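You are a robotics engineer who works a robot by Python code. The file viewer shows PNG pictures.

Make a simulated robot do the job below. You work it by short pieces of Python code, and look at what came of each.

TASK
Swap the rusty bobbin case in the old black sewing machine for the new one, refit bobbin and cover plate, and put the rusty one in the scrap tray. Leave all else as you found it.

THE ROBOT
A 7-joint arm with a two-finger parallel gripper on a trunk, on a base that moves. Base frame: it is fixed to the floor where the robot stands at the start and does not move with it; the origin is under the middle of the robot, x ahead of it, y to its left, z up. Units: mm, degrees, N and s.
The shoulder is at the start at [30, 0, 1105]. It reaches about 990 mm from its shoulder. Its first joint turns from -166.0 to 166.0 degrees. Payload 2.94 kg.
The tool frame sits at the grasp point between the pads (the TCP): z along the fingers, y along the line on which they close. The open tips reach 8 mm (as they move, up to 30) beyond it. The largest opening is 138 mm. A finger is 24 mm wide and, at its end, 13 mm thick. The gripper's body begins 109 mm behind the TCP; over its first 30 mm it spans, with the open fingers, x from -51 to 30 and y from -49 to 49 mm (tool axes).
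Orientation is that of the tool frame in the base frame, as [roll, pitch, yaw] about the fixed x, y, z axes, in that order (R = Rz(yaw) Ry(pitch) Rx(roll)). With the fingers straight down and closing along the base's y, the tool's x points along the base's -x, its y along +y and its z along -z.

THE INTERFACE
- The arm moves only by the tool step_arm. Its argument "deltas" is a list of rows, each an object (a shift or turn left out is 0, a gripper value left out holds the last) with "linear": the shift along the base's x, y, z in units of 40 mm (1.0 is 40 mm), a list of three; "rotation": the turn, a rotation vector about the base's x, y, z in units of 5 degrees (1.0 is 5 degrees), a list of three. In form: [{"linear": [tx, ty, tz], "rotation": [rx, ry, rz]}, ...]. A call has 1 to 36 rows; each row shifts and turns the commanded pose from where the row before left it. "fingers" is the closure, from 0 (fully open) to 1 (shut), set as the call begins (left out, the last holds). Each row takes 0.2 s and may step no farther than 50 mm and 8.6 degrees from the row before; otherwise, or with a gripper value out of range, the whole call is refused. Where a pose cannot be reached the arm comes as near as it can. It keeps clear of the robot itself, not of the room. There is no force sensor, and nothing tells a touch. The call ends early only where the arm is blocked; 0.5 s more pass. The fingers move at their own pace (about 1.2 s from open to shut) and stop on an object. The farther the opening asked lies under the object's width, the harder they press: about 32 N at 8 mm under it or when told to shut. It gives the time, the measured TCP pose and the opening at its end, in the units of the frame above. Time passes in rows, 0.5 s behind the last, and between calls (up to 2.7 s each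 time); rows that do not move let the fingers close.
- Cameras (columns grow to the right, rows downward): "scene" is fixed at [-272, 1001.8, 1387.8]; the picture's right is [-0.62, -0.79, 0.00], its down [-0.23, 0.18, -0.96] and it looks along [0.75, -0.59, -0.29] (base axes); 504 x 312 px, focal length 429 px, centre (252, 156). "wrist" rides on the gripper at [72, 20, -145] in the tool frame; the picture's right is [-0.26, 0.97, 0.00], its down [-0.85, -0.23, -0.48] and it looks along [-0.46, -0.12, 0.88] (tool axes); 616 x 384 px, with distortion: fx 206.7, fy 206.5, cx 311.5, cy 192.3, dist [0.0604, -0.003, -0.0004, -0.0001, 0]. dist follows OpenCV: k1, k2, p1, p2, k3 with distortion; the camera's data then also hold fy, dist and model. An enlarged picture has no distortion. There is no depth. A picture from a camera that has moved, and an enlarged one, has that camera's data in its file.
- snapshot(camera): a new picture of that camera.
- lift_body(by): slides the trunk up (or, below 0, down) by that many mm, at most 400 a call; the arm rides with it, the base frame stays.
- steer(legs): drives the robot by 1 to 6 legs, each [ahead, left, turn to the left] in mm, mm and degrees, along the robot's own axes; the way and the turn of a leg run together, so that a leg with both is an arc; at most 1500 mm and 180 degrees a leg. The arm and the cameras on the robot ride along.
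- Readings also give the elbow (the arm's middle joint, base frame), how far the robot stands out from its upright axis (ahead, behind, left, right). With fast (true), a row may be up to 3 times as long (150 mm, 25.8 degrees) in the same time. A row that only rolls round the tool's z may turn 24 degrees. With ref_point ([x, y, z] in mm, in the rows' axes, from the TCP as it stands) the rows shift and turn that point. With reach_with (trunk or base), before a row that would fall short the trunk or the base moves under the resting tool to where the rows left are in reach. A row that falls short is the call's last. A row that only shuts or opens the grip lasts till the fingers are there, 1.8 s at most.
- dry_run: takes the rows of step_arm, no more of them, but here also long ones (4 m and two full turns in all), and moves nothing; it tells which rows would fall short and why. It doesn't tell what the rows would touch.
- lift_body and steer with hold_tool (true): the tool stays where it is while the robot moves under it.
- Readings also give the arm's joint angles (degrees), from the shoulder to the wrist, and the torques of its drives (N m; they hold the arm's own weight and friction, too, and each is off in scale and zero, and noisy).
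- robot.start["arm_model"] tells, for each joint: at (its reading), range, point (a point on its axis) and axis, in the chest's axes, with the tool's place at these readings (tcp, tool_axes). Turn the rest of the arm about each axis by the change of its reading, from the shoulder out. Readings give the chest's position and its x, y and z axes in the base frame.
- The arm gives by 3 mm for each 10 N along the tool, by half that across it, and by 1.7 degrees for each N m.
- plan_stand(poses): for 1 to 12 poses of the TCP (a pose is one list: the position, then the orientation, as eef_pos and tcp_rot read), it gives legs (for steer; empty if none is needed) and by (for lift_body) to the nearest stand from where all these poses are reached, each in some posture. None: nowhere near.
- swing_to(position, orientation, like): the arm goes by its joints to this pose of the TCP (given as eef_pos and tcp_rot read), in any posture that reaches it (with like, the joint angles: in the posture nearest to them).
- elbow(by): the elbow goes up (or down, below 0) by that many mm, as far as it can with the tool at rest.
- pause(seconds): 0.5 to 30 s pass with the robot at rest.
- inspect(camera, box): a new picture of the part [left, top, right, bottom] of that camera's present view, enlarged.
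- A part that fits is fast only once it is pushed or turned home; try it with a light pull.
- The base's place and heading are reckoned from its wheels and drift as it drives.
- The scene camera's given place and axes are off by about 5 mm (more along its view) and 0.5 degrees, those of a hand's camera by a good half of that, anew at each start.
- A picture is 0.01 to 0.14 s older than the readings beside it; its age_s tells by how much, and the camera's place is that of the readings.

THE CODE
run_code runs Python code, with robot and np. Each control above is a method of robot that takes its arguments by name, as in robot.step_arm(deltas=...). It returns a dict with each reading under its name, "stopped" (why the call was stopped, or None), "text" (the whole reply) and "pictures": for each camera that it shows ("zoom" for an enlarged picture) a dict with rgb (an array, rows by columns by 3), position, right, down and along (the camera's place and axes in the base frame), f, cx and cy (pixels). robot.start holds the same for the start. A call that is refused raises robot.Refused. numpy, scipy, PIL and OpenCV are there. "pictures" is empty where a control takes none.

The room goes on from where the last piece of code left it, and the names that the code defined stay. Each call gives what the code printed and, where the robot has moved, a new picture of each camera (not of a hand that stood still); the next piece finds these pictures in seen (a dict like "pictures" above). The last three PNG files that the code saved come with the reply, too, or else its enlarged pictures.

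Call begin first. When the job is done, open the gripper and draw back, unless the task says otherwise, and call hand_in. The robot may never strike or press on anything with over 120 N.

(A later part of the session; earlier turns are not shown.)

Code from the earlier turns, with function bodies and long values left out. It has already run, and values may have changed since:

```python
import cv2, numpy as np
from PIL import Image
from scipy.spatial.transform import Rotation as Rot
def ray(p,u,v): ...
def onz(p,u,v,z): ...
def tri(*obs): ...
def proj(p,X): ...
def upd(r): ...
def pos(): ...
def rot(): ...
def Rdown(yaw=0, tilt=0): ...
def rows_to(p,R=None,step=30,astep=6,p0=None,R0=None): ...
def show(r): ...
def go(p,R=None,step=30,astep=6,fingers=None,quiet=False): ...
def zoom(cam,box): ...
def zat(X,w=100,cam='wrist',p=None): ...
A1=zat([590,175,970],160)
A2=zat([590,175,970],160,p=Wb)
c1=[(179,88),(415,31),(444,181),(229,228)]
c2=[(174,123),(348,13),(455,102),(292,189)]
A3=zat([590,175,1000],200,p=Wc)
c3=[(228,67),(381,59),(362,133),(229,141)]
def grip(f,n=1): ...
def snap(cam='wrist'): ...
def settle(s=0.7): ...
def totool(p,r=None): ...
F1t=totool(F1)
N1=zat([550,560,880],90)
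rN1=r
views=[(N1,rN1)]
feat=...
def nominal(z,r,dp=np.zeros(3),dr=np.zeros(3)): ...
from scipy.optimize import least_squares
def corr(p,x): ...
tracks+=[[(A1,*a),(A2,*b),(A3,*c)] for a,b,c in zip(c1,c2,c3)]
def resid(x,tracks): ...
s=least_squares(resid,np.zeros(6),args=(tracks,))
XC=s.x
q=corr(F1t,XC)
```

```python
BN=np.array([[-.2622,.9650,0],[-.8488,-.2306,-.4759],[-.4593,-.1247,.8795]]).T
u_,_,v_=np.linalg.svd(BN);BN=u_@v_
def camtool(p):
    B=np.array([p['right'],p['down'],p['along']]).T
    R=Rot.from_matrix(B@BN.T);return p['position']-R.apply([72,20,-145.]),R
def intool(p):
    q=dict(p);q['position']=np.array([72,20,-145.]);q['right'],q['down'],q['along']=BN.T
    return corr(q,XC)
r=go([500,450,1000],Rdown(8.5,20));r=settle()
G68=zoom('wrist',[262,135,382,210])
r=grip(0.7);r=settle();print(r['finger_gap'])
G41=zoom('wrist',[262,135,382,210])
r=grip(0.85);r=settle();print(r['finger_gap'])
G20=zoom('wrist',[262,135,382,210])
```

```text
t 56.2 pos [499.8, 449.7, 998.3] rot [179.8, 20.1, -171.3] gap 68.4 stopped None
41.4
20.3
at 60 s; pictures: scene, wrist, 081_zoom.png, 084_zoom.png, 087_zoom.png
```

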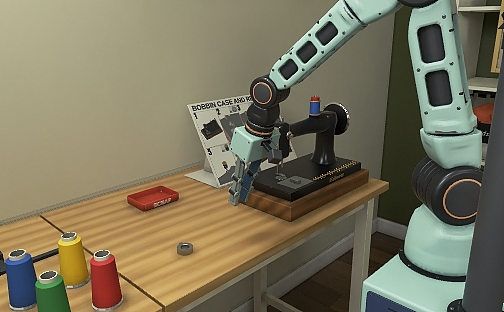

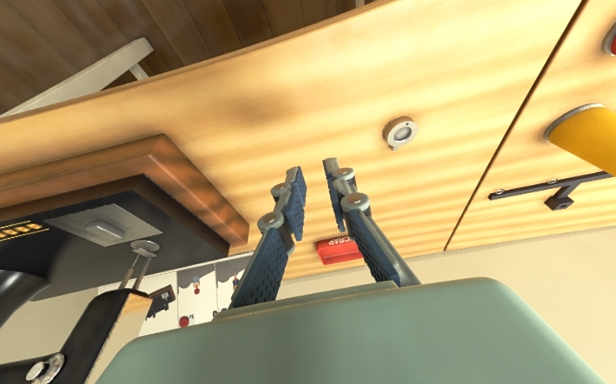

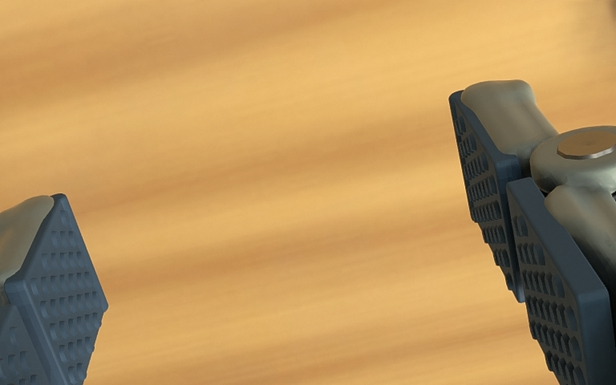

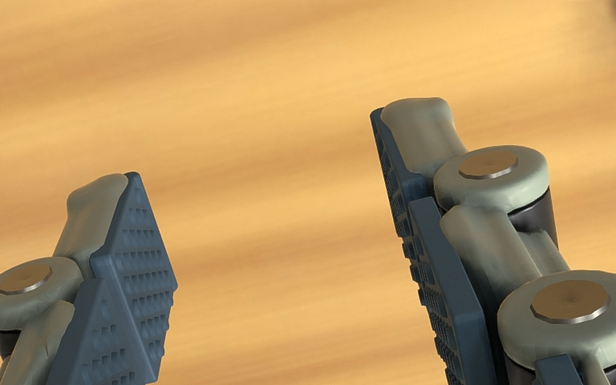

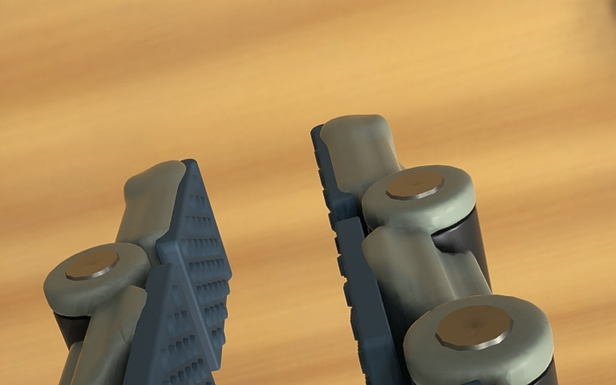

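```python
def ony(p,u,v,y):
    o,d=ray(p,u,v); return o+d*(y-o[1])/d[1]
for G,g,a,b,c in [(G68,68.4,(64,194),(108,307),(449,96)),(G41,41.4,(137,172),(178,287),(370,112)),(G20,20.3,(194,159),(232,275),(311,128))]:
    q=intool(G)
    for z in (22,26,30):
        A,B,Cc=onz(q,*a,z),onz(q,*b,z),onz(q,*c,z);print(g,z,A,B,Cc,'gap',round(Cc[1]-A[1],2),'mid y',round((Cc[1]+A[1])/2,2),'w',round(A[0]-B[0],2),'midx',round((A[0]+B[0])/2,2))
print(camtool(G20)[0],pos())
```

```text
68.4 22 [ 11.84 -32.53  22.  ] [-10.75 -32.36  22.  ] [11.95 33.2  22.  ] gap 65.72 mid y 0.34 w 22.6 midx 0.55
68.4 26 [ 10.41 -33.72  26.  ] [-12.73 -33.54  26.  ] [10.52 33.59 26.  ] gap 67.31 mid y -0.06 w 23.14 midx -1.16
68.4 30 [  8.98 -34.9   30.  ] [-14.71 -34.73  30.  ] [ 9.09 33.98 30.  ] gap 68.89 mid y -0.46 w 23.68 midx -2.86
41.4 22 [ 12.45 -19.4   22.  ] [-10.11 -19.12  22.  ] [12.61 20.35 22.  ] gap 39.75 mid y 0.47 w 22.56 midx 1.17
41.4 26 [ 11.03 -20.27  26.  ] [-12.07 -19.98  26.  ] [11.19 20.43 26.  ] gap 40.7 mid y 0.08 w 23.1 midx -0.52
41.4 30 [  9.61 -21.15  30.  ] [-14.03 -20.85  30.  ] [ 9.78 20.51 30.  ] gap 41.66 mid y -0.32 w 23.64 midx -2.21
20.3 22 [12.2  -9.55 22.  ] [-10.27  -9.27  22.  ] [12.43 10.46 22.  ] gap 20.01 mid y 0.45 w 22.48 midx 0.96
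20.3 26 [ 10.78 -10.19  26.  ] [-12.24  -9.89  26.  ] [11.01 10.31 26.  ] gap 20.49 mid y 0.06 w 23.02 midx -0.73
20.3 30 [  9.36 -10.82  30.  ] [-14.2  -10.52  30.  ] [ 9.6  10.15 30.  ] gap 20.98 mid y -0.33 w 23.56 midx -2.42
[499.75 447.84 998.21] [500.2 449.7 998.6]
at 60 s; pictures: none, as the robot has not moved
```

```python
from scipy.ndimage import map_coordinates,gaussian_filter
def cc(p): return corr(p,XC)
def circ(c,r,a=None):
    a=np.linspace(0,360,73) if a is None else np.array(a,float)
    return np.c_[c[0]+r*np.cos(np.radians(a)),c[1]+r*np.sin(np.radians(a)),np.full(len(a),c[2])]
def overlay(p,curves,name=None,scale=2,q=None):
    q=cc(p) if q is None else q
    im=cv2.resize(np.ascontiguousarray(p['rgb']),None,fx=scale,fy=scale,interpolation=cv2.INTER_CUBIC)
    cols=[(255,0,0),(0,255,0),(0,160,255),(255,255,0),(255,0,255),(0,255,255)]
    for i,cv in enumerate(curves):
        uv=((proj(q,np.atleast_2d(cv))+0.5)*scale-0.5)
        cv2.polylines(im,[np.round(uv*16).astype(np.int32)],False,cols[i%6],1,cv2.LINE_AA,4)
    if name: Image.fromarray(im).save(name)
    return im
def edges(p,c,r,angs,w=8,q=None,thr=2.5):
    q=cc(p) if q is None else q
    img=[gaussian_filter(p['rgb'][...,k].astype(float),1.0) for k in range(3)]
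    a=np.array(angs,float);uv=proj(q,circ(c,r,a));t=proj(q,circ(c,r,a+0.5))-uv
    n=np.c_[t[:,1],-t[:,0]];n/=np.linalg.norm(n,axis=1)[:,None];s=np.arange(-w,w+.01,.25);out=[]
    H,W=img[0].shape
    for P,N in zip(uv,n):
        if not(w<P[0]<W-w and w<P[1]<H-w): continue
        pts=P+s[:,None]*N
        g=np.sqrt(sum(np.gradient(map_coordinates(I,[pts[:,1],pts[:,0]],order=3,prefilter=False),.25)**2 for I in img))
        i=np.argmax(g)
        if 0<i<len(s)-1 and g[i]>thr: out.append(pts[i])
    return np.array(out)
def fitcirc(p,z,c0,r0,angs=np.arange(0,360,5),ws=(12,6,3),q=None,fixr=False):
    q=cc(p) if q is None else q
    c=np.array([c0[0],c0[1],z],float);r=r0
    for w in ws:
        E=edges(p,c,r,angs,w,q);P=np.array([onz(q,u,v,z) for u,v in E])
        s=least_squares(lambda x:np.hypot(P[:,0]-x[0],P[:,1]-x[1])-(r0 if fixr else x[2]),[c[0],c[1],r],loss='cauchy',f_scale=0.15)
        c=np.array([s.x[0],s.x[1],z]);r=s.x[2]
    return c,r,np.median(abs(s.fun))
cen=[(409,175),(310,241),(391,144),(384,200)]
ims=[]
for (z,r),uv in zip(views,cen):
    for zz in (872.3,):
        c0=onz(cc(z),*uv,zz);c,rr,e=fitcirc(z,zz,c0,20);ci,ri,e2=fitcirc(z,zz,c,12,ws=(6,3));print(zz,c,rr,e,ci,ri,e2)
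    ims.append(overlay(z,[circ(c,rr),circ(c-[0,0,15],rr),circ(c,ri),circ(c-[0,0,2],ri-2),circ(c-[0,0,8],ri-2)],scale=1.5))
Image.fromarray(np.vstack([np.hstack(ims[:2]),np.hstack(ims[2:])])).save('o.png')
```

```text
872.3 [552.33 576.03 872.3 ] 19.35890838161692 0.039559879816103205 [552.36 576.01 872.3 ] 11.696793375398597 0.0095380145031978
872.3 [551.29 576.83 872.3 ] 19.381868939675286 0.02603236364693018 [551.32 576.86 872.3 ] 11.687652017210072 0.014056719546676533
872.3 [551.54 576.71 872.3 ] 19.403067951896706 0.03159117122756783 [551.56 576.68 872.3 ] 11.74902834323462 0.016037701175333652
872.3 [553.14 576.6  872.3 ] 19.396233611563815 0.053440172363149685 [553.18 576.61 872.3 ] 11.748064472789828 0.03448181221167701
at 60 s; pictures: o.png
```

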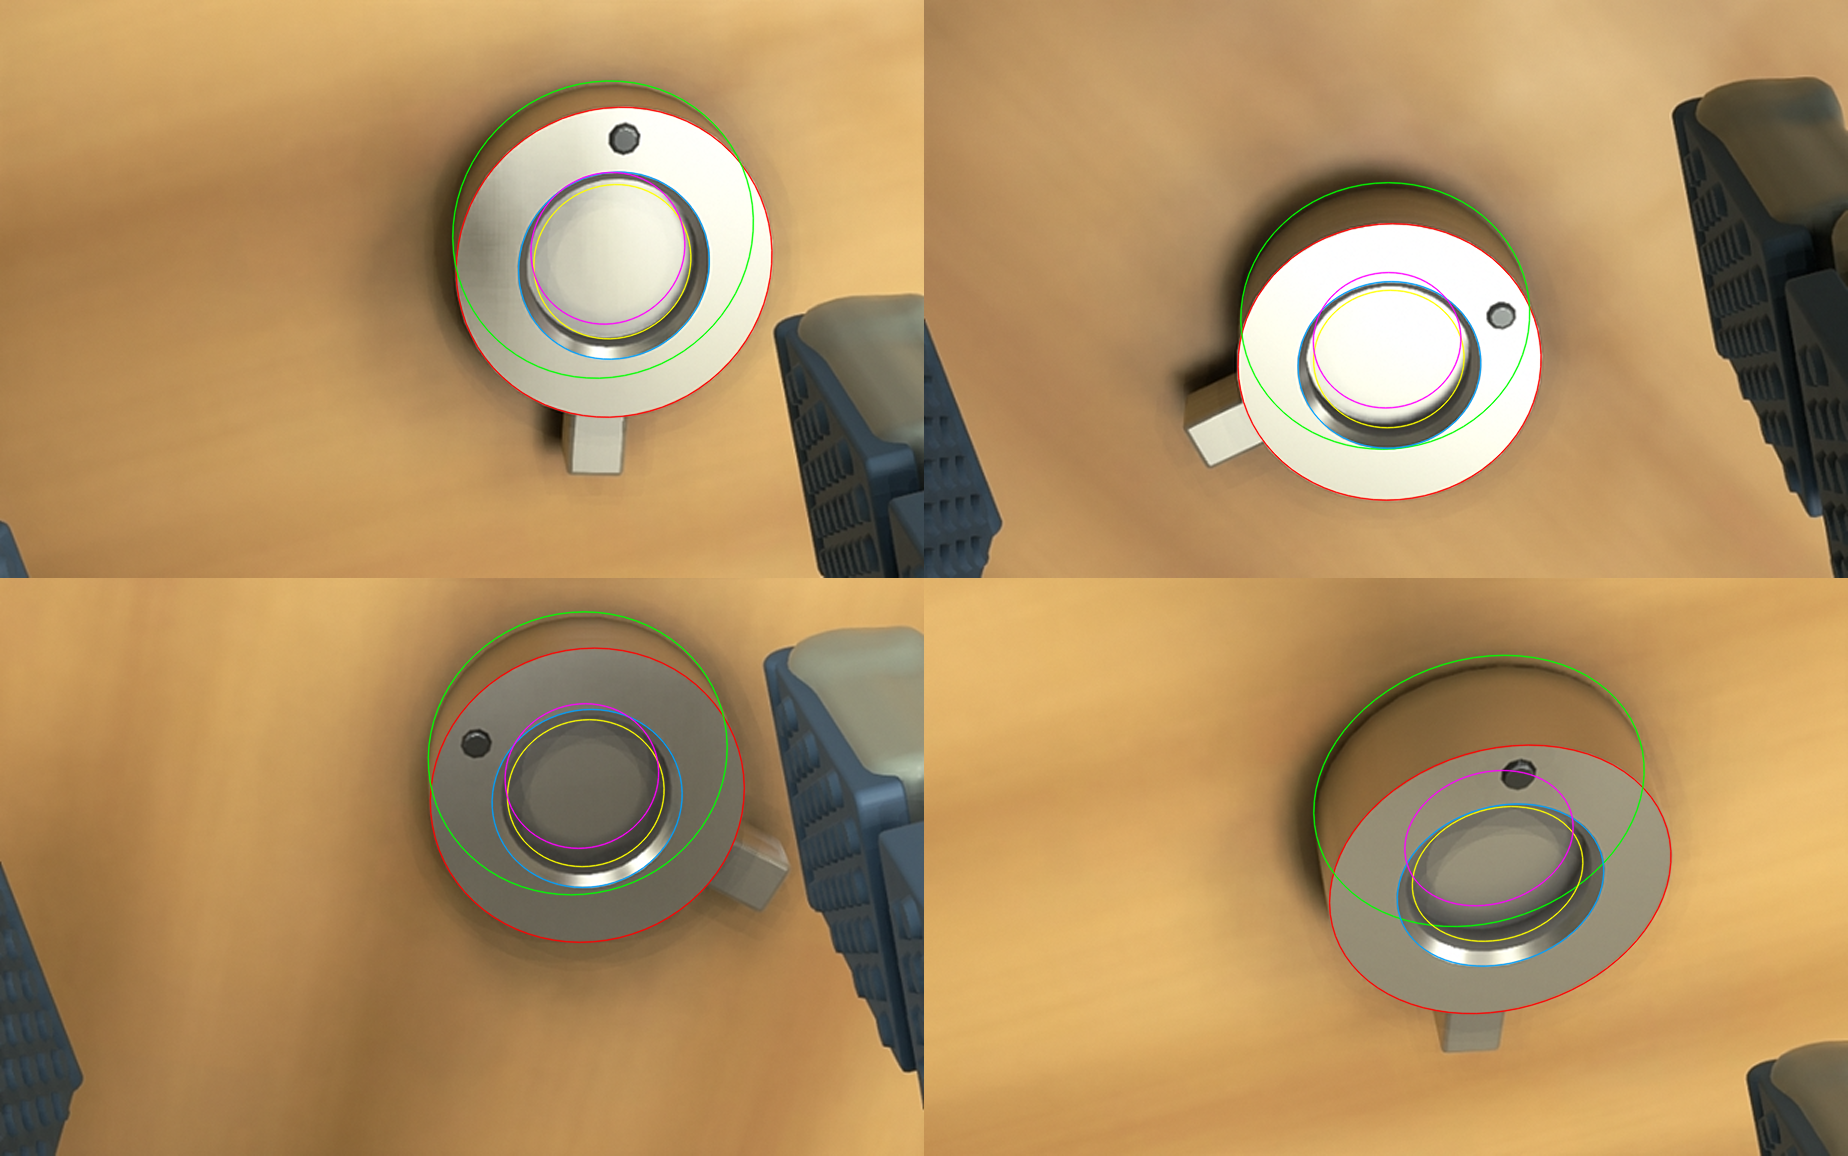

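```python
def meas():
    p=snap();return camtool(p)
def nudge(d,rv=(0,0,0),n=1,wait=2,fingers=None):
    rows=[{'linear':(np.array(d,float)/40/n).tolist(),'rotation':(np.array(rv,float)/5/n).tolist()}]*n+[{'linear':[0,0,0]}]*wait
    kw={} if fingers is None else {'fingers':fingers}
    return upd(robot.step_arm(deltas=rows,**kw))
def ct(r):
    return camtool(r['pictures']['wrist'] if 'wrist' in r.get('pictures',{}) else snap())
r=go([520,440,900],Rdown(8.5,20),step=20);r=settle();print(meas()[0],pos())
for i in range(9):
    r=nudge([0,0,-1]);t,R=ct(r);print(i,t,pos(),r['tcp_rot'],r['joint torques'])
```

```text
t 61.5 pos [519.9, 439.9, 900.8] rot [-180.0, 20.2, -171.3] gap 20.3 stopped None
[518.92 438.8  900.19] [519.7 440.  901.1]
0 [517.77 439.38 898.65] [519.3 439.8 900. ] [-180.0, 20.2, -171.3] [-1.08, -13.26, -1.08, -5.78, 0.05, -0.69, -0.03]
1 [518.97 439.31 898.14] [520.4 440.3 896.8] [-180.0, 20.2, -171.3] [-0.98, -13.37, -1.01, -5.69, 0.06, -0.66, -0.04]
2 [519.78 438.35 896.35] [519.9 438.8 897.5] [-180.0, 20.2, -171.3] [-1.01, -13.39, -1.06, -5.72, 0.05, -0.66, -0.03]
3 [519.47 439.44 895.82] [519.9 439.8 897.6] [-180.0, 20.2, -171.3] [-0.67, -13.16, -0.81, -5.71, 0.13, -0.71, -0.09]
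4 [519.36 439.45 895.82] [519.8 439.8 897.6] [-180.0, 20.2, -171.3] [-1.01, -13.5, -1.1, -5.95, 0.03, -0.65, -0.02]
5 [520.24 438.38 894.51] [520.  439.9 896.8] [-180.0, 20.2, -171.3] [-1.08, -13.21, -0.95, -5.74, 0.06, -0.64, -0.03]
6 [519.52 439.91 893.29] [520.1 440.4 893.8] [-180.0, 20.2, -171.3] [-1.08, -13.89, -0.87, -5.7, 0.05, -0.65, -0.01]
7 [519.3  440.29 892.96] [521.5 441.7 893.5] [-180.0, 20.2, -171.3] [-1.09, -13.67, -1.06, -5.69, 0.05, -0.6, -0.05]
8 [520.15 439.61 892.84] [522.5 440.2 893.8] [-180.0, 20.2, -171.3] [-1.07, -13.79, -1.11, -5.79, 0.08, -0.63, -0.03]
at 68 s; pictures: scene, wrist
```

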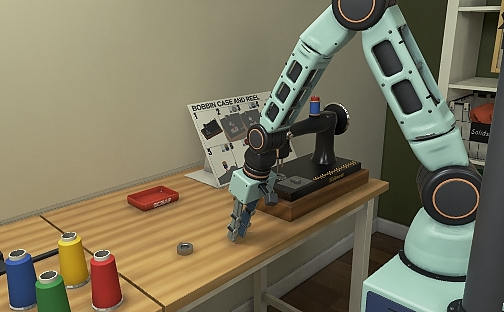

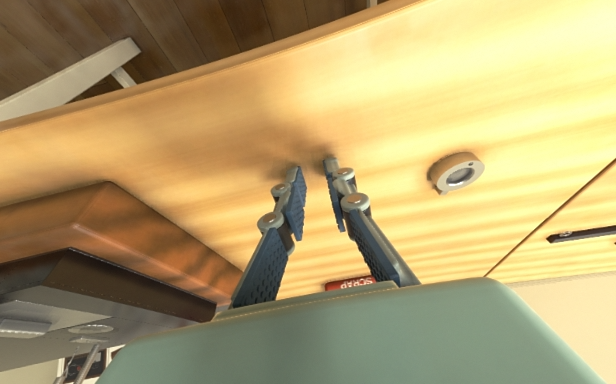

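```python
base=-13.5
for i in range(9,18):
    r=nudge([0,0,-1]);t,R=ct(r);print(i,t,pos(),r['tcp_rot'],r['joint torques'])
    if r['joint torques'][1]>base+2.5: break
r=nudge([0,0,15]);print(ct(r)[0],r['joint torques'])
```

```text
9 [520.88 438.93 890.46] [520.3 441.  891.5] [-180.0, 20.2, -171.3] [-1.01, -13.67, -1.04, -5.65, 0.08, -0.69, -0.05]
10 [520.7  438.68 890.39] [520.1 440.7 891.5] [179.9, 20.2, -171.4] [-0.42, -12.41, -1.31, -4.19, 0.02, -0.07, -0.04]
11 [520.59 438.57 890.28] [520.  440.6 891.4] [179.9, 20.2, -171.4] [-1.09, -11.18, -1.06, -4.19, 0.04, -0.08, -0.02]
12 [520.17 440.05 889.95] [520.  440.6 891.4] [179.9, 20.2, -171.4] [-1.01, -10.21, -0.9, -3.62, 0.03, 0.03, -0.01]
[520.24 437.31 901.92] [-1.51, -12.88, -1.31, -6.26, -0.01, -0.56, 0.03]
at 72 s; pictures: scene, wrist
```

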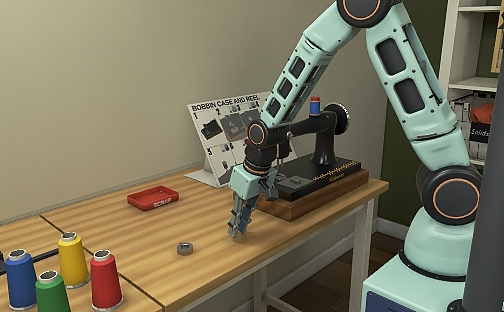

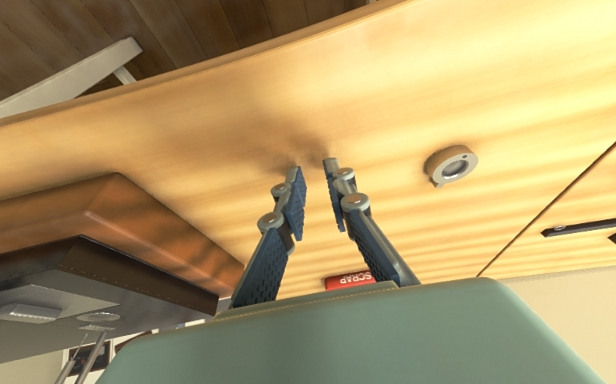

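```python
TZ=29.3
tipobs=[]
for G,g,a,b,c in [(G68,68.4,(64,194),(108,307),(449,96)),(G41,41.4,(137,172),(178,287),(370,112)),(G20,20.3,(194,159),(232,275),(311,128))]:
    tipobs+=[(G,a,[11.75,-g/2,TZ]),(G,b,[-11.75,-g/2,TZ]),(G,c,[11.75,g/2,TZ])]
def nomtool(p):
    q=dict(p);q['position']=np.array([72,20,-145.]);q['right'],q['down'],q['along']=BN.T;return q
def resid2(x):
    out=list(resid(x,tracks))
    for G,uv,X in tipobs:
        o,d=ray(corr(nomtool(G),x),*uv);w=np.array(X)-o;out+=list((w-d*(w@d))/0.6)
    return np.array(out)
s=least_squares(resid2,XC);print(XC,s.x,np.sqrt(np.diag(np.linalg.inv(s.jac.T@s.jac))))
XC_old=XC.copy();XC=s.x
for t in tracks: print(tri(*[(corr(p,XC),u,v) for p,u,v in t]))
for G,uv,X in tipobs: print(onz(intool(G),*uv,TZ)-X,end=' ')
CC=np.array([tri(*[(cc(p),u,v) for p,u,v in t])[0] for t in tracks[3:]]);M0=CC.mean(0);print('\ncover',M0)
YAW=8.5;TILT=18
RW=Rdown(YAW,TILT);RM=Rot.from_euler('z',YAW,degrees=True)
def tcp_for(tip,R): return np.array(tip,float)-R.apply([0,0,TZ])
def m2w(v): return M0+RM.apply(v)
def w2m(v): return RM.inv().apply(np.array(v)-M0)
r=go([520,400,1020],RW,fingers=0.75)
r=go(tcp_for(m2w([-40,0,60]),RW),RW)
r=go(tcp_for(m2w([-5,0,35]),RW),RW,step=15);r=settle()
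K1=zat(m2w([0,0,0]),140)
K1s=zoom('scene',[255,90,335,200])
```

```text
[-2.86  0.89  1.37  0.15  0.05 -0.22] [-3.61 -1.88  0.32 -0.21  0.18 -0.21] [0.53 0.57 0.74 0.15 0.13 0.14]
(array([535.73, 578.84, 871.29]), array([0.47, 0.62, 0.8 , 0.75]))
(array([578.81, 569.52, 869.24]), array([0.23, 0.52, 0.63, 0.62]))
(array([579.74, 575.99, 869.25]), array([0.29, 0.86, 0.61, 0.77]))
(array([564.34, 129.08, 932.06]), array([0.31, 0.63, 0.34]))
(array([551.01, 215.97, 931.9 ]), array([0.18, 0.52, 0.37]))
(array([620.45, 226.89, 931.82]), array([0.26, 0.59, 0.36]))
(array([633.68, 139.65, 932.07]), array([0.57, 0.56, 0.22]))
[-0.71 -0.33  0.  ] [-0.88 -0.18  0.  ] [-0.55 -0.11  0.  ] [-0.07 -0.13  0.  ] [-0.19  0.16  0.  ] [ 0.13 -0.03  0.  ] [-0.31 -0.4   0.  ] [-0.36 -0.1   0.  ] [-0.06  0.2   0.  ] 
cover [592.37 177.9  931.96]
t 73.4 pos [518.4, 400.3, 1019.9] rot [-180.0, 18.0, -171.7] gap 34.3 stopped None
t 75.4 pos [544.9, 170.2, 1020.1] rot [179.8, 18.0, -171.6] gap 34.3 stopped None
t 76.4 pos [579.2, 176.8, 995.2] rot [180.0, 17.8, -171.6] gap 34.3 stopped None
at 77 s; pictures: scene, wrist, 127_zoom.png, 128_zoom.png
```

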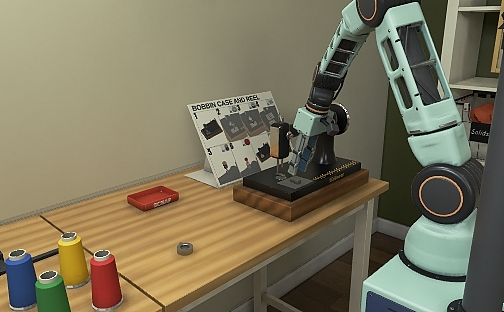

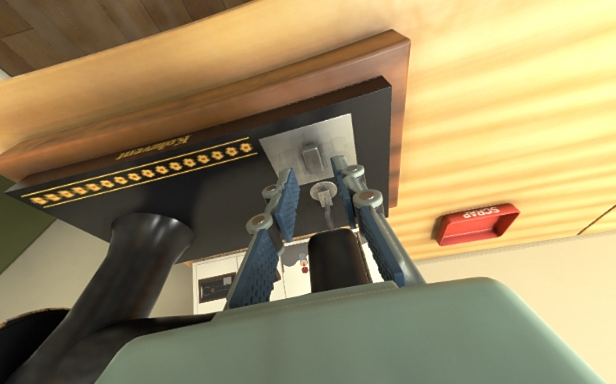

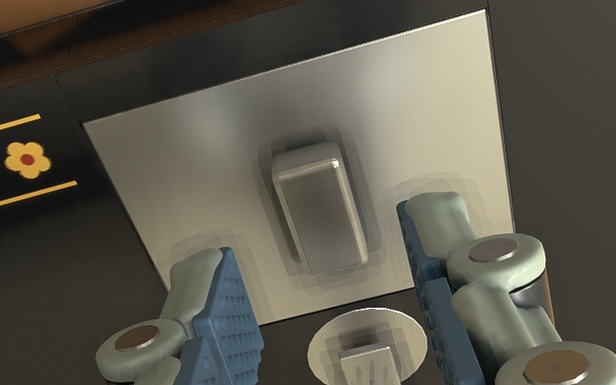

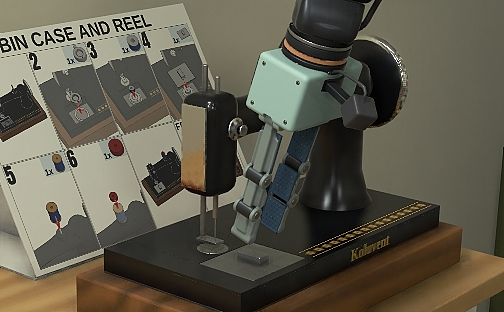

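```python
def resid3(x):
    X=tri(*[(corr(p,x),u,v) for p,u,v in tracks[1]])[0]
    return np.r_[resid2(x),(X[2]-871.9)/0.5]
s=least_squares(resid3,XC);XC=s.x;print(XC)
for t in tracks: print(tri(*[(corr(p,XC),u,v) for p,u,v in t]))
for G,uv,X in tipobs: print(onz(intool(G),*uv,TZ)-X,end=' ')
CC=np.array([tri(*[(cc(p),u,v) for p,u,v in t])[0] for t in tracks[3:]]);M0=CC.mean(0);print('\ncover',M0)
for uv in [(83,122),(485,10)]: print(w2m(onz(cc(K1),*uv,M0[2])))
def box(x0,x1,y0,y1,z,f=None):
    f=m2w if f is None else f
    return f(np.array([[x0,y0,z],[x1,y0,z],[x1,y1,z],[x0,y1,z],[x0,y0,z]],float))
def tips(p,gap):
    t,R=camtool(p)
    return [t+R.apply(np.array([[12,s*gap/2,TZ-20],[12,s*gap/2,TZ],[-12,s*gap/2,TZ],[-12,s*gap/2,TZ-20]])) for s in(-1,1)]
def tipm(p):
    t,R=camtool(p);return w2m(t+R.apply([0,0,TZ]))
print('tip',tipm(K1))
ims=[overlay(P,[box(-35,35,-44,44,0),box(-15,15,-8,8,0),box(-15,15,-8,8,10)]+tips(P,34.3),scale=1.5) for P in(K1,A1,A2,A3)]
Image.fromarray(np.vstack([np.hstack(ims[:2]),np.hstack(ims[2:])])).save('o.png')
```

```text
[-3.83 -2.46  0.91 -0.45  0.27 -0.22]
(array([535.88, 578.77, 872.37]), array([0.57, 0.63, 0.69, 0.53]))
(array([578.7 , 569.53, 870.5 ]), array([0.32, 0.6 , 0.53, 0.47]))
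(array([579.62, 575.96, 870.51]), array([0.36, 0.86, 0.52, 0.56]))
(array([564.57, 129.4 , 933.02]), array([0.22, 0.63, 0.44]))
(array([551.19, 215.97, 932.86]), array([0.1 , 0.63, 0.54]))
(array([620.36, 226.9 , 933.06]), array([0.16, 0.72, 0.57]))
(array([633.65, 139.98, 933.31]), array([0.48, 0.58, 0.24]))
[-1.02 -0.26  0.  ] [-1.17 -0.12  0.  ] [-0.8  -0.25  0.  ] [-0.37 -0.1   0.  ] [-0.47  0.18  0.  ] [-0.13 -0.13  0.  ] [-0.6 -0.4  0. ] [-0.63 -0.1   0.  ] [-0.33  0.13  0.  ] 
cover [592.44 178.06 933.06]
[-34.37 -44.     0.  ]
[-34.41  42.91   0.  ]
tip [-4.57 -0.55 33.38]
at 77 s; pictures: o.png
```

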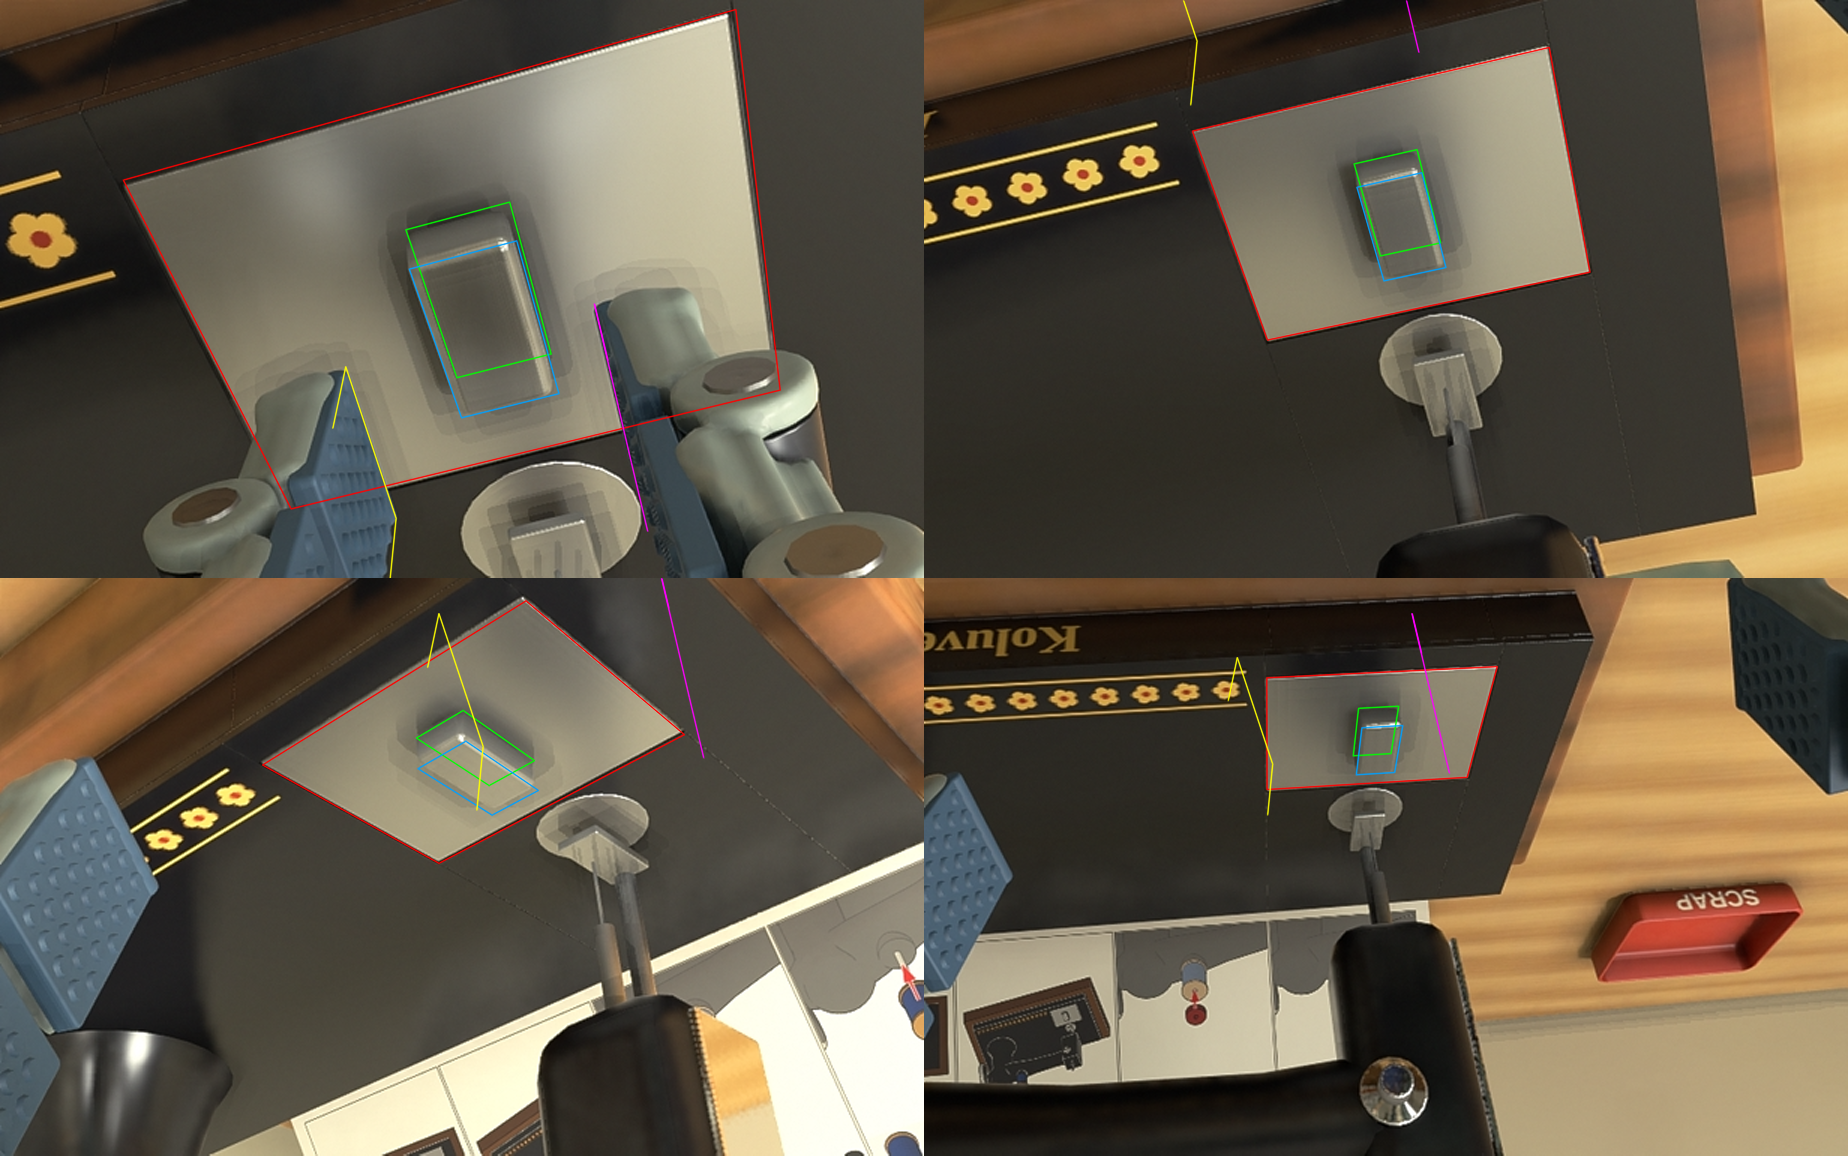

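```python
def mn(d,step=10,**k):
    d=np.array(d,float);n=int(max(1,np.ceil(np.linalg.norm(d)/step)))
    r=nudge(RM.apply(d),n=n,**k);p=r['pictures'].get('wrist') or snap()
    print('tip',tipm(p),'rot',r['tcp_rot'],'gap',r['finger_gap'],'tq',r['joint torques'],r['stopped'] or '');return r
r=mn([6,0,-15]);r=mn([0,0,-9]);r=mn([0,0,-2]);r=mn([0,0,-1.5])
BOXT=[242,110,382,198]
K2=zoom('wrist',BOXT)
overlay(K2,[box(-35,35,-44,44,0),box(-15,15,-8,8,0),box(-15,15,-8,8,10)]+tips(K2,34.3),'o.png')
K2s=zoom('scene',[265,155,325,195]);Image.fromarray(K2s['rgb']).save('s.png')
```

```text
tip [ 0.43  0.72 18.47] rot [180.0, 17.9, -171.6] gap 34.3 tq [-0.46, -14.43, -1.49, -7.26, 0.4, -0.46, -0.07] 
tip [-0.1   0.85  8.01] rot [180.0, 17.9, -171.7] gap 34.3 tq [-0.89, -14.22, -1.97, -7.59, 0.26, -0.28, 0.01] 
tip [0.27 0.43 6.54] rot [180.0, 17.9, -171.7] gap 34.3 tq [-1.06, -14.71, -1.83, -7.08, 0.31, -0.36, -0.02] 
tip [-1.16 -0.25  5.65] rot [180.0, 17.9, -171.7] gap 34.3 tq [-1.05, -14.65, -1.89, -7.25, 0.3, -0.35, -0.05]
at 80 s; pictures: scene, wrist, o.png, s.png
```

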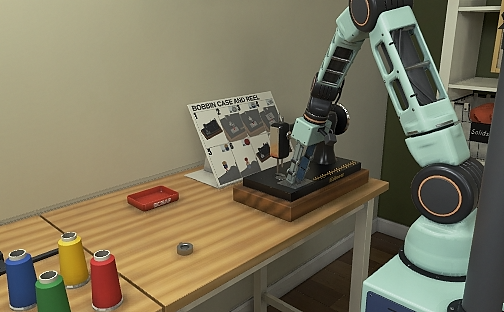

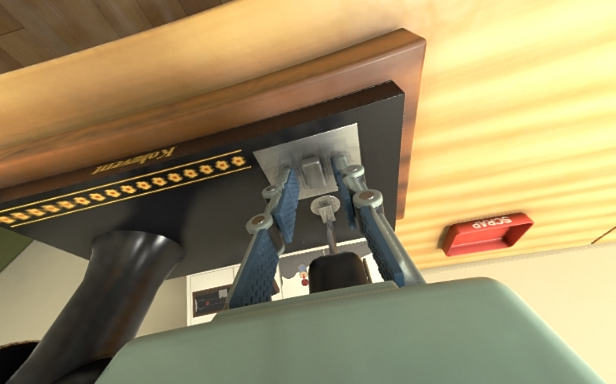

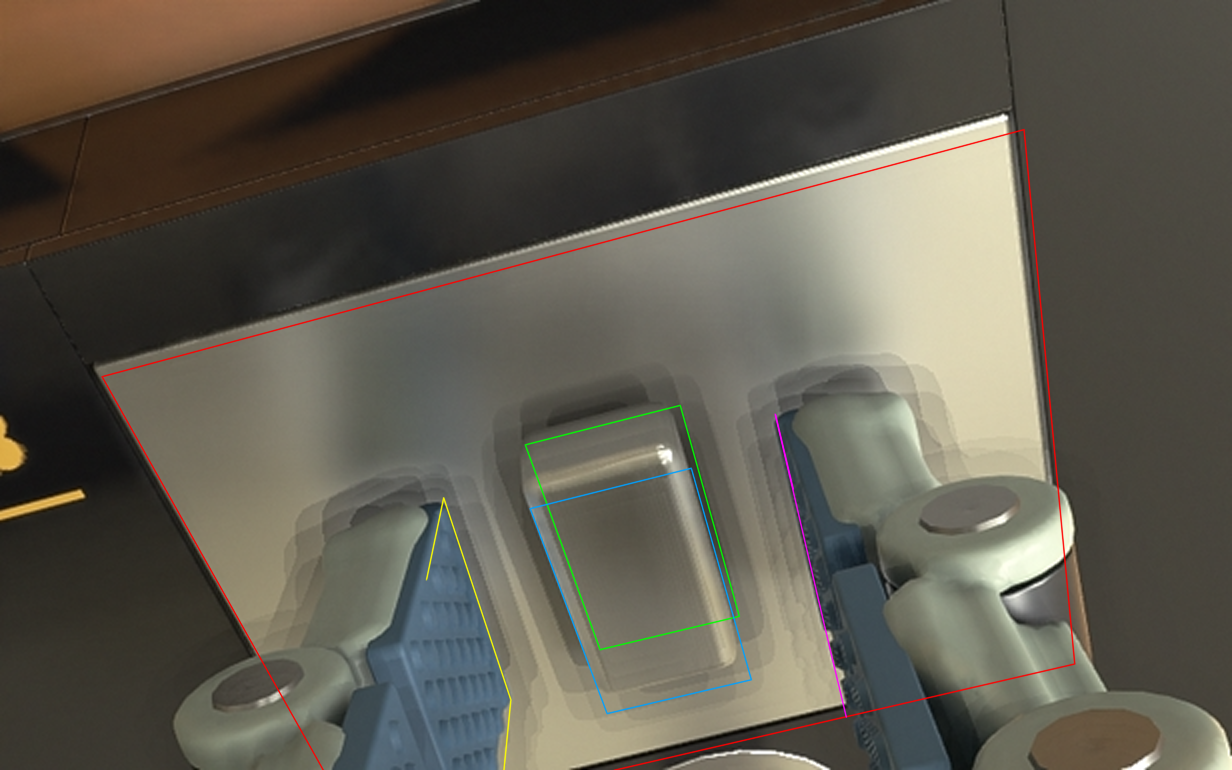

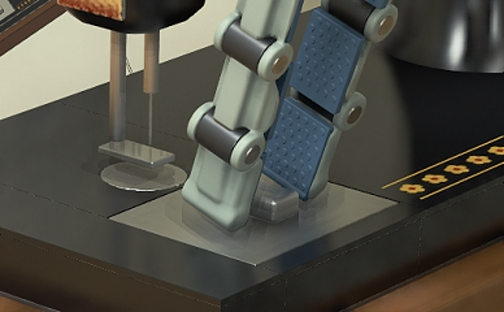

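```python
r=mn([1.5,-0.4,0])
r=grip(0.86);r=grip(0.96,3);r=settle();show(r);print(r['joint torques'])
REFC=zoom('wrist',BOXT);REFCw=snap();rREFC=r;print(tipm(REFC))
r=mn([0,0,3]);r=mn([0,0,3]);r=mn([0,0,4])
K3=zoom('wrist',BOXT);K3s=zoom('scene',[265,155,325,195])
```

```text
tip [0.23 0.52 5.31] rot [179.9, 17.9, -171.7] gap 34.3 tq [-0.98, -13.95, -1.79, -7.25, 0.25, -0.5, -0.02] 
t 83.5 pos [586.1, 177.3, 966.2] rot [179.9, 17.7, -171.6] gap 16.3 stopped None
[0.13, -15.03, -3.08, -7.79, 0.11, -0.93, -0.05]
[1.94 0.59 4.28]
tip [ 0.87 -1.16  7.78] rot [-180.0, 17.8, -171.7] gap 16.3 tq [-1.51, -14.76, -2.11, -7.76, 0.27, -0.34, 0.02] 
tip [ 1.55 -1.93 10.48] rot [-180.0, 17.7, -171.6] gap 16.3 tq [-1.05, -15.09, -2.15, -7.49, 0.42, -0.43, -0.04] 
tip [-0.62 -0.16 14.17] rot [-180.0, 17.7, -171.6] gap 16.3 tq [-0.8, -14.7, -1.91, -7.82, 0.44, -0.45, -0.05]
at 86 s; pictures: scene, wrist, 146_zoom.png, 154_zoom.png, 155_zoom.png
```

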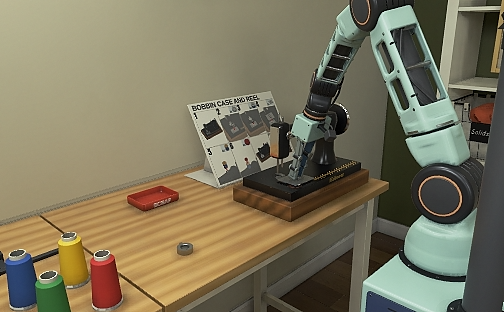

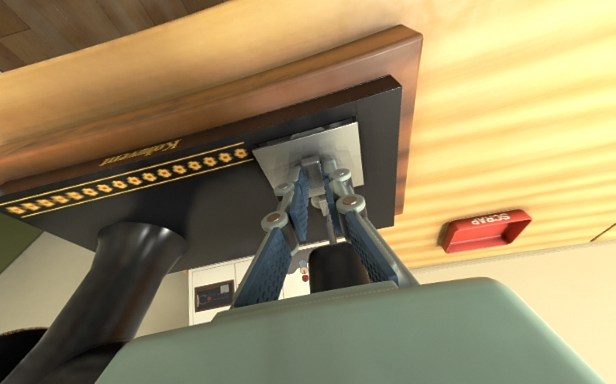

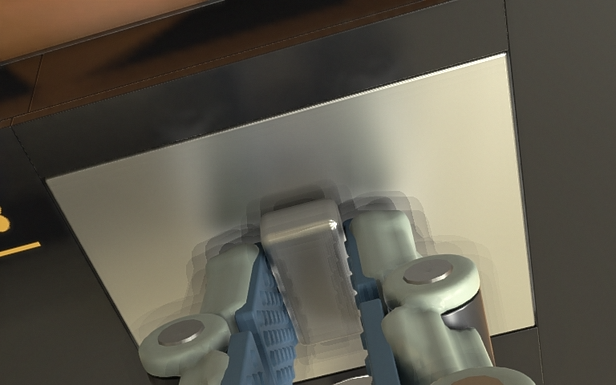

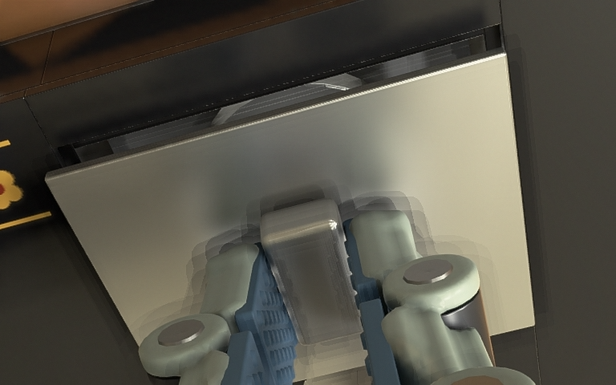

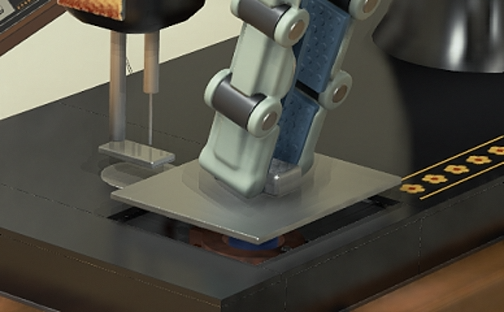

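```python
r=mn([-3,0,15]);r=mn([-30,0,15])
def tipw(p):
    t,R=camtool(p);return t+R.apply([0,0,TZ])
def goto_tip(P,R=None,step=20,fingers=None,astep=6,wait=2):
    p=snap();t,R0=camtool(p);R=RW if R is None else R
    R0=rot()
    rows=rows_to(tcp_for(P,R),R,step,astep,p0=(2*t+pos()-[0.3,0.8,0.9])/3,R0=R0)+[{'linear':[0,0,0]}]*wait
    while rows:
        kw={} if fingers is None else {'fingers':fingers}
        r=upd(robot.step_arm(deltas=rows[:36],**kw)); rows=rows[36:]
        if r['stopped']: break
    p=r['pictures'].get('wrist') or snap()
    print('tipw',tipw(p),'tipm',tipm(p),'rot',r['tcp_rot'],'gap',r['finger_gap'],'q',r['joint angles'],'tq',r['joint torques'],r['stopped'] or '');return r
PC=np.array([525,355,866.])
r=goto_tip([525,355,975])
r=goto_tip(PC+[0,0,12])
K4=zoom('wrist',BOXT);K4s=zoom('scene',[205,195,295,250])
```

```text
tip [-3.19 -0.52 29.46] rot [-180.0, 17.7, -171.6] gap 16.3 tq [-0.69, -14.18, -1.7, -8.14, 0.41, -0.34, -0.02] 
tip [-31.38  -1.67  45.66] rot [-180.0, 17.7, -171.7] gap 16.3 tq [-1.1, -13.49, -1.28, -7.81, 0.43, -0.56, -0.08] 
tipw [523.47 355.47 975.62] tipm [-41.99 185.65  42.56] rot [-180.0, 18.0, -171.1] gap 16.3 q [-28.4, 7.0, -31.2, 123.2, 8.2, 33.1, -8.7] tq [-1.29, -9.82, -0.51, -7.74, 0.2, -0.77, -0.05] 
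tipw [523.33 354.17 874.66] tipm [-42.33 184.39 -58.41] rot [-179.7, 18.3, -171.6] gap 16.3 q [-20.6, 19.4, -23.9, 128.7, 27.7, 16.9, -26.5] tq [-1.26, -13.0, -1.22, -6.42, 0.07, -0.53, -0.01]
at 92 s; pictures: scene, wrist, 167_zoom.png, 168_zoom.png
```

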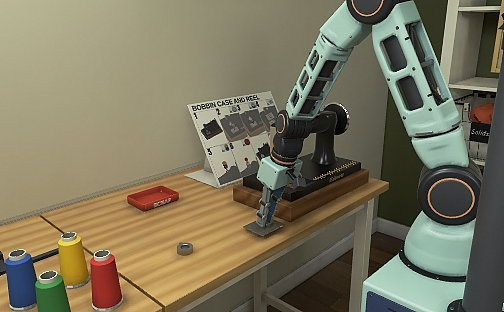

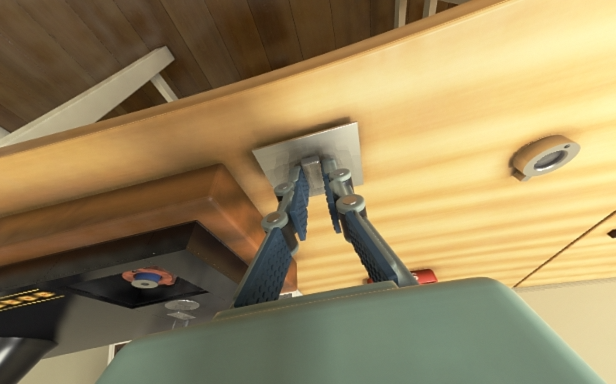

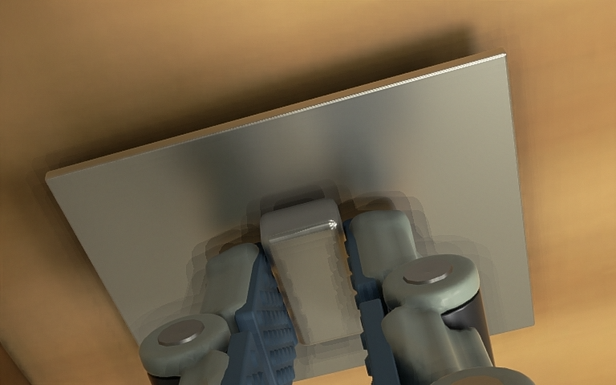

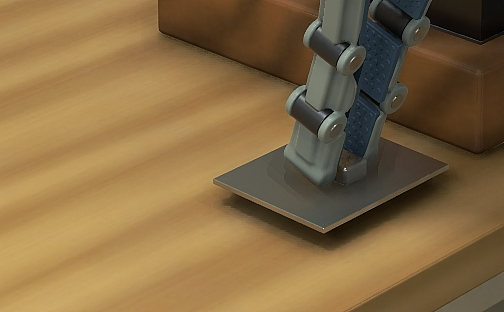

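```python
AM=robot.start['arm_model']
def fk(q):
    R=Rot.identity();t=np.zeros(3);ax=[];pt=[]
    for i in range(7):
        a=R.apply(AM['axis'][i]);p=R.apply(AM['point'][i])+t;ax.append(a);pt.append(p)
        Q=Rot.from_rotvec(a/np.linalg.norm(a)*np.radians(q[i]-AM['at'][i]));R=Q*R;t=Q.apply(t-p)+p
    tip=R.apply(np.array(AM['tcp'])+[0,0,-TZ])+t
    return tip,np.array(ax),np.array(pt)
def force(r,tq0):
    tip,ax,pt=fk(r['joint angles']);J=np.cross(ax,(tip-pt)/1000)
    w=1/np.array([.3,.3,.25,.25,.1,.1,.05]);d=-(np.array(r['joint torques'])-tq0)
    F=np.linalg.lstsq(J*w[:,None],d*w,rcond=None)[0]
    return RM.inv().apply(np.array(r['chest axes']).T@F)
def creep(n,thr=3.5,d=(0,0,-1),nb=2,tq0=None,verbose=True):
    tq=[]
    for i in range(n):
        r=nudge(RM.apply(d));p=r['pictures'].get('wrist') or snap()
        if tq0 is None or (tq and i<nb):
            tq.append(r['joint torques']);tq0=np.mean(tq,0)
        F=force(r,tq0)
        if verbose: print(i,'tipm',tipm(p),'F',F,'gap',r['finger_gap'],r['stopped'] or '')
        if abs(F[2])>thr or r['stopped']: break
    return r,tq0
r,tq0=creep(14)
K5=zoom('wrist',BOXT);K5s=zoom('scene',[235,210,295,248])
```

```text
0 tipm [-40.14 185.72 -58.75] F [0. 0. 0.] gap 16.3 
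1 tipm [-40.81 185.27 -58.91] F [-0.53  0.07  0.97] gap 16.3 
2 tipm [-40.4  184.54 -61.21] F [ 0.5  -0.21 -0.89] gap 16.3 
3 tipm [-40.62 184.57 -61.13] F [-0.64 -0.15  1.02] gap 16.3 
4 tipm [-40.71 184.9  -63.06] F [ 0.63  0.04 -1.03] gap 16.3 
5 tipm [-40.97 184.58 -63.67] F [-0.52 -0.02  0.81] gap 16.3 
6 tipm [-40.96 184.68 -63.97] F [ 0.16  0.13 -0.27] gap 16.3 
7 tipm [-39.6  185.36 -65.46] F [-0.53  0.09  0.95] gap 16.3 
8 tipm [-41.24 185.24 -65.36] F [ 0.82 -0.22 -1.06] gap 16.3 
9 tipm [-41.62 185.06 -67.2 ] F [ 0.4  -0.03 -0.24] gap 16.3 
10 tipm [-41.6  185.   -67.33] F [0.02 0.01 3.42] gap 16.3 
11 tipm [-41.22 185.16 -68.33] F [-0.6   0.5   6.57] gap 16.3
at 101 s; pictures: scene, wrist, 194_zoom.png, 195_zoom.png
```

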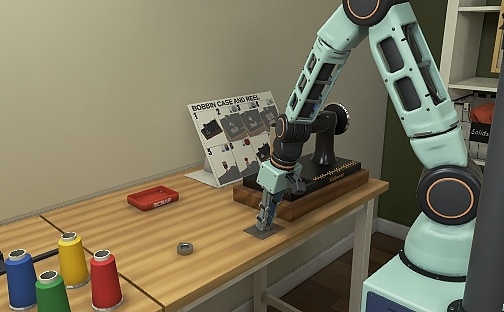

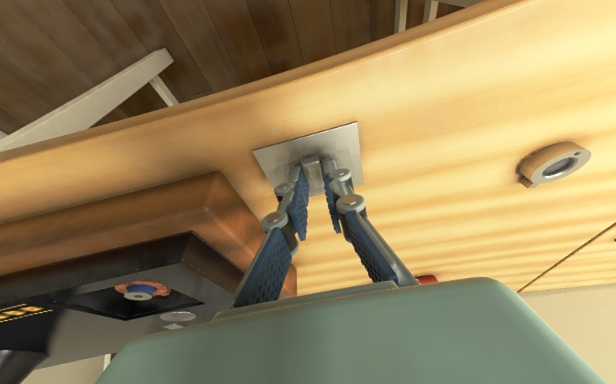

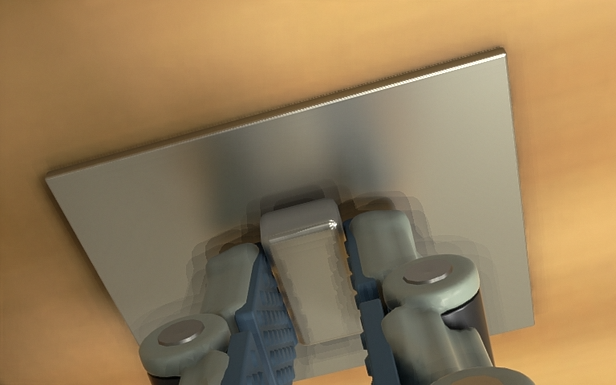

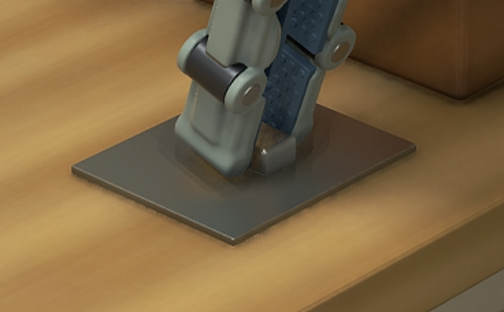

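```python
r=mn([0,0,1.2]);COVER_TIP=np.array([-41.1,185.0,-67.2])
r=grip(0.75,3);K6=zoom('wrist',BOXT)
r=mn([0,0,30],step=15)
r=goto_tip(m2w([-45,185,70]))
r=goto_tip(m2w([-45,0,70]),fingers=0.4)
r=goto_tip(m2w([-10,0,40]))
V1=zat(m2w([0,0,-10]),110);V1s=zoom('scene',[270,165,320,196])
```

```text
tip [-41.3  185.11 -68.24] rot [-179.8, 18.2, -171.7] gap 16.3 tq [-1.11, -12.35, -0.92, -5.57, 0.08, -0.44, -0.01] 
tip [-41.02 184.82 -38.03] rot [-179.8, 18.2, -171.7] gap 34.1 tq [-1.49, -12.01, -1.27, -6.3, 0.06, -0.51, 0.02] 
tipw [ 520.08  354.75 1003.23] tipm [-45.45 185.44  70.17] rot [180.0, 17.8, -171.6] gap 34.1 q [-33.4, 3.9, -35.7, 121.5, 4.9, 37.5, -5.4] tq [-1.12, -9.37, -0.27, -8.1, -0.01, -0.51, 0.01] 
tipw [ 549.45  169.83 1004.44] tipm [-43.73  -1.78  71.38] rot [-180.0, 18.2, -171.4] gap 82.2 q [-10.2, 13.5, -43.2, 112.5, 26.8, 44.7, -48.3] tq [-1.48, -11.57, -1.62, -7.43, 0.29, -0.5, 0.0] 
tipw [582.25 178.62 971.12] tipm [-10.     2.06  38.06] rot [-179.9, 18.0, -171.6] gap 82.2 q [-7.2, 21.0, -39.4, 109.2, 33.0, 42.7, -51.0] tq [-1.42, -13.48, -1.76, -7.23, 0.42, -0.45, -0.05]
at 109 s; pictures: scene, wrist, 200_zoom.png, 213_zoom.png, 214_zoom.png
```

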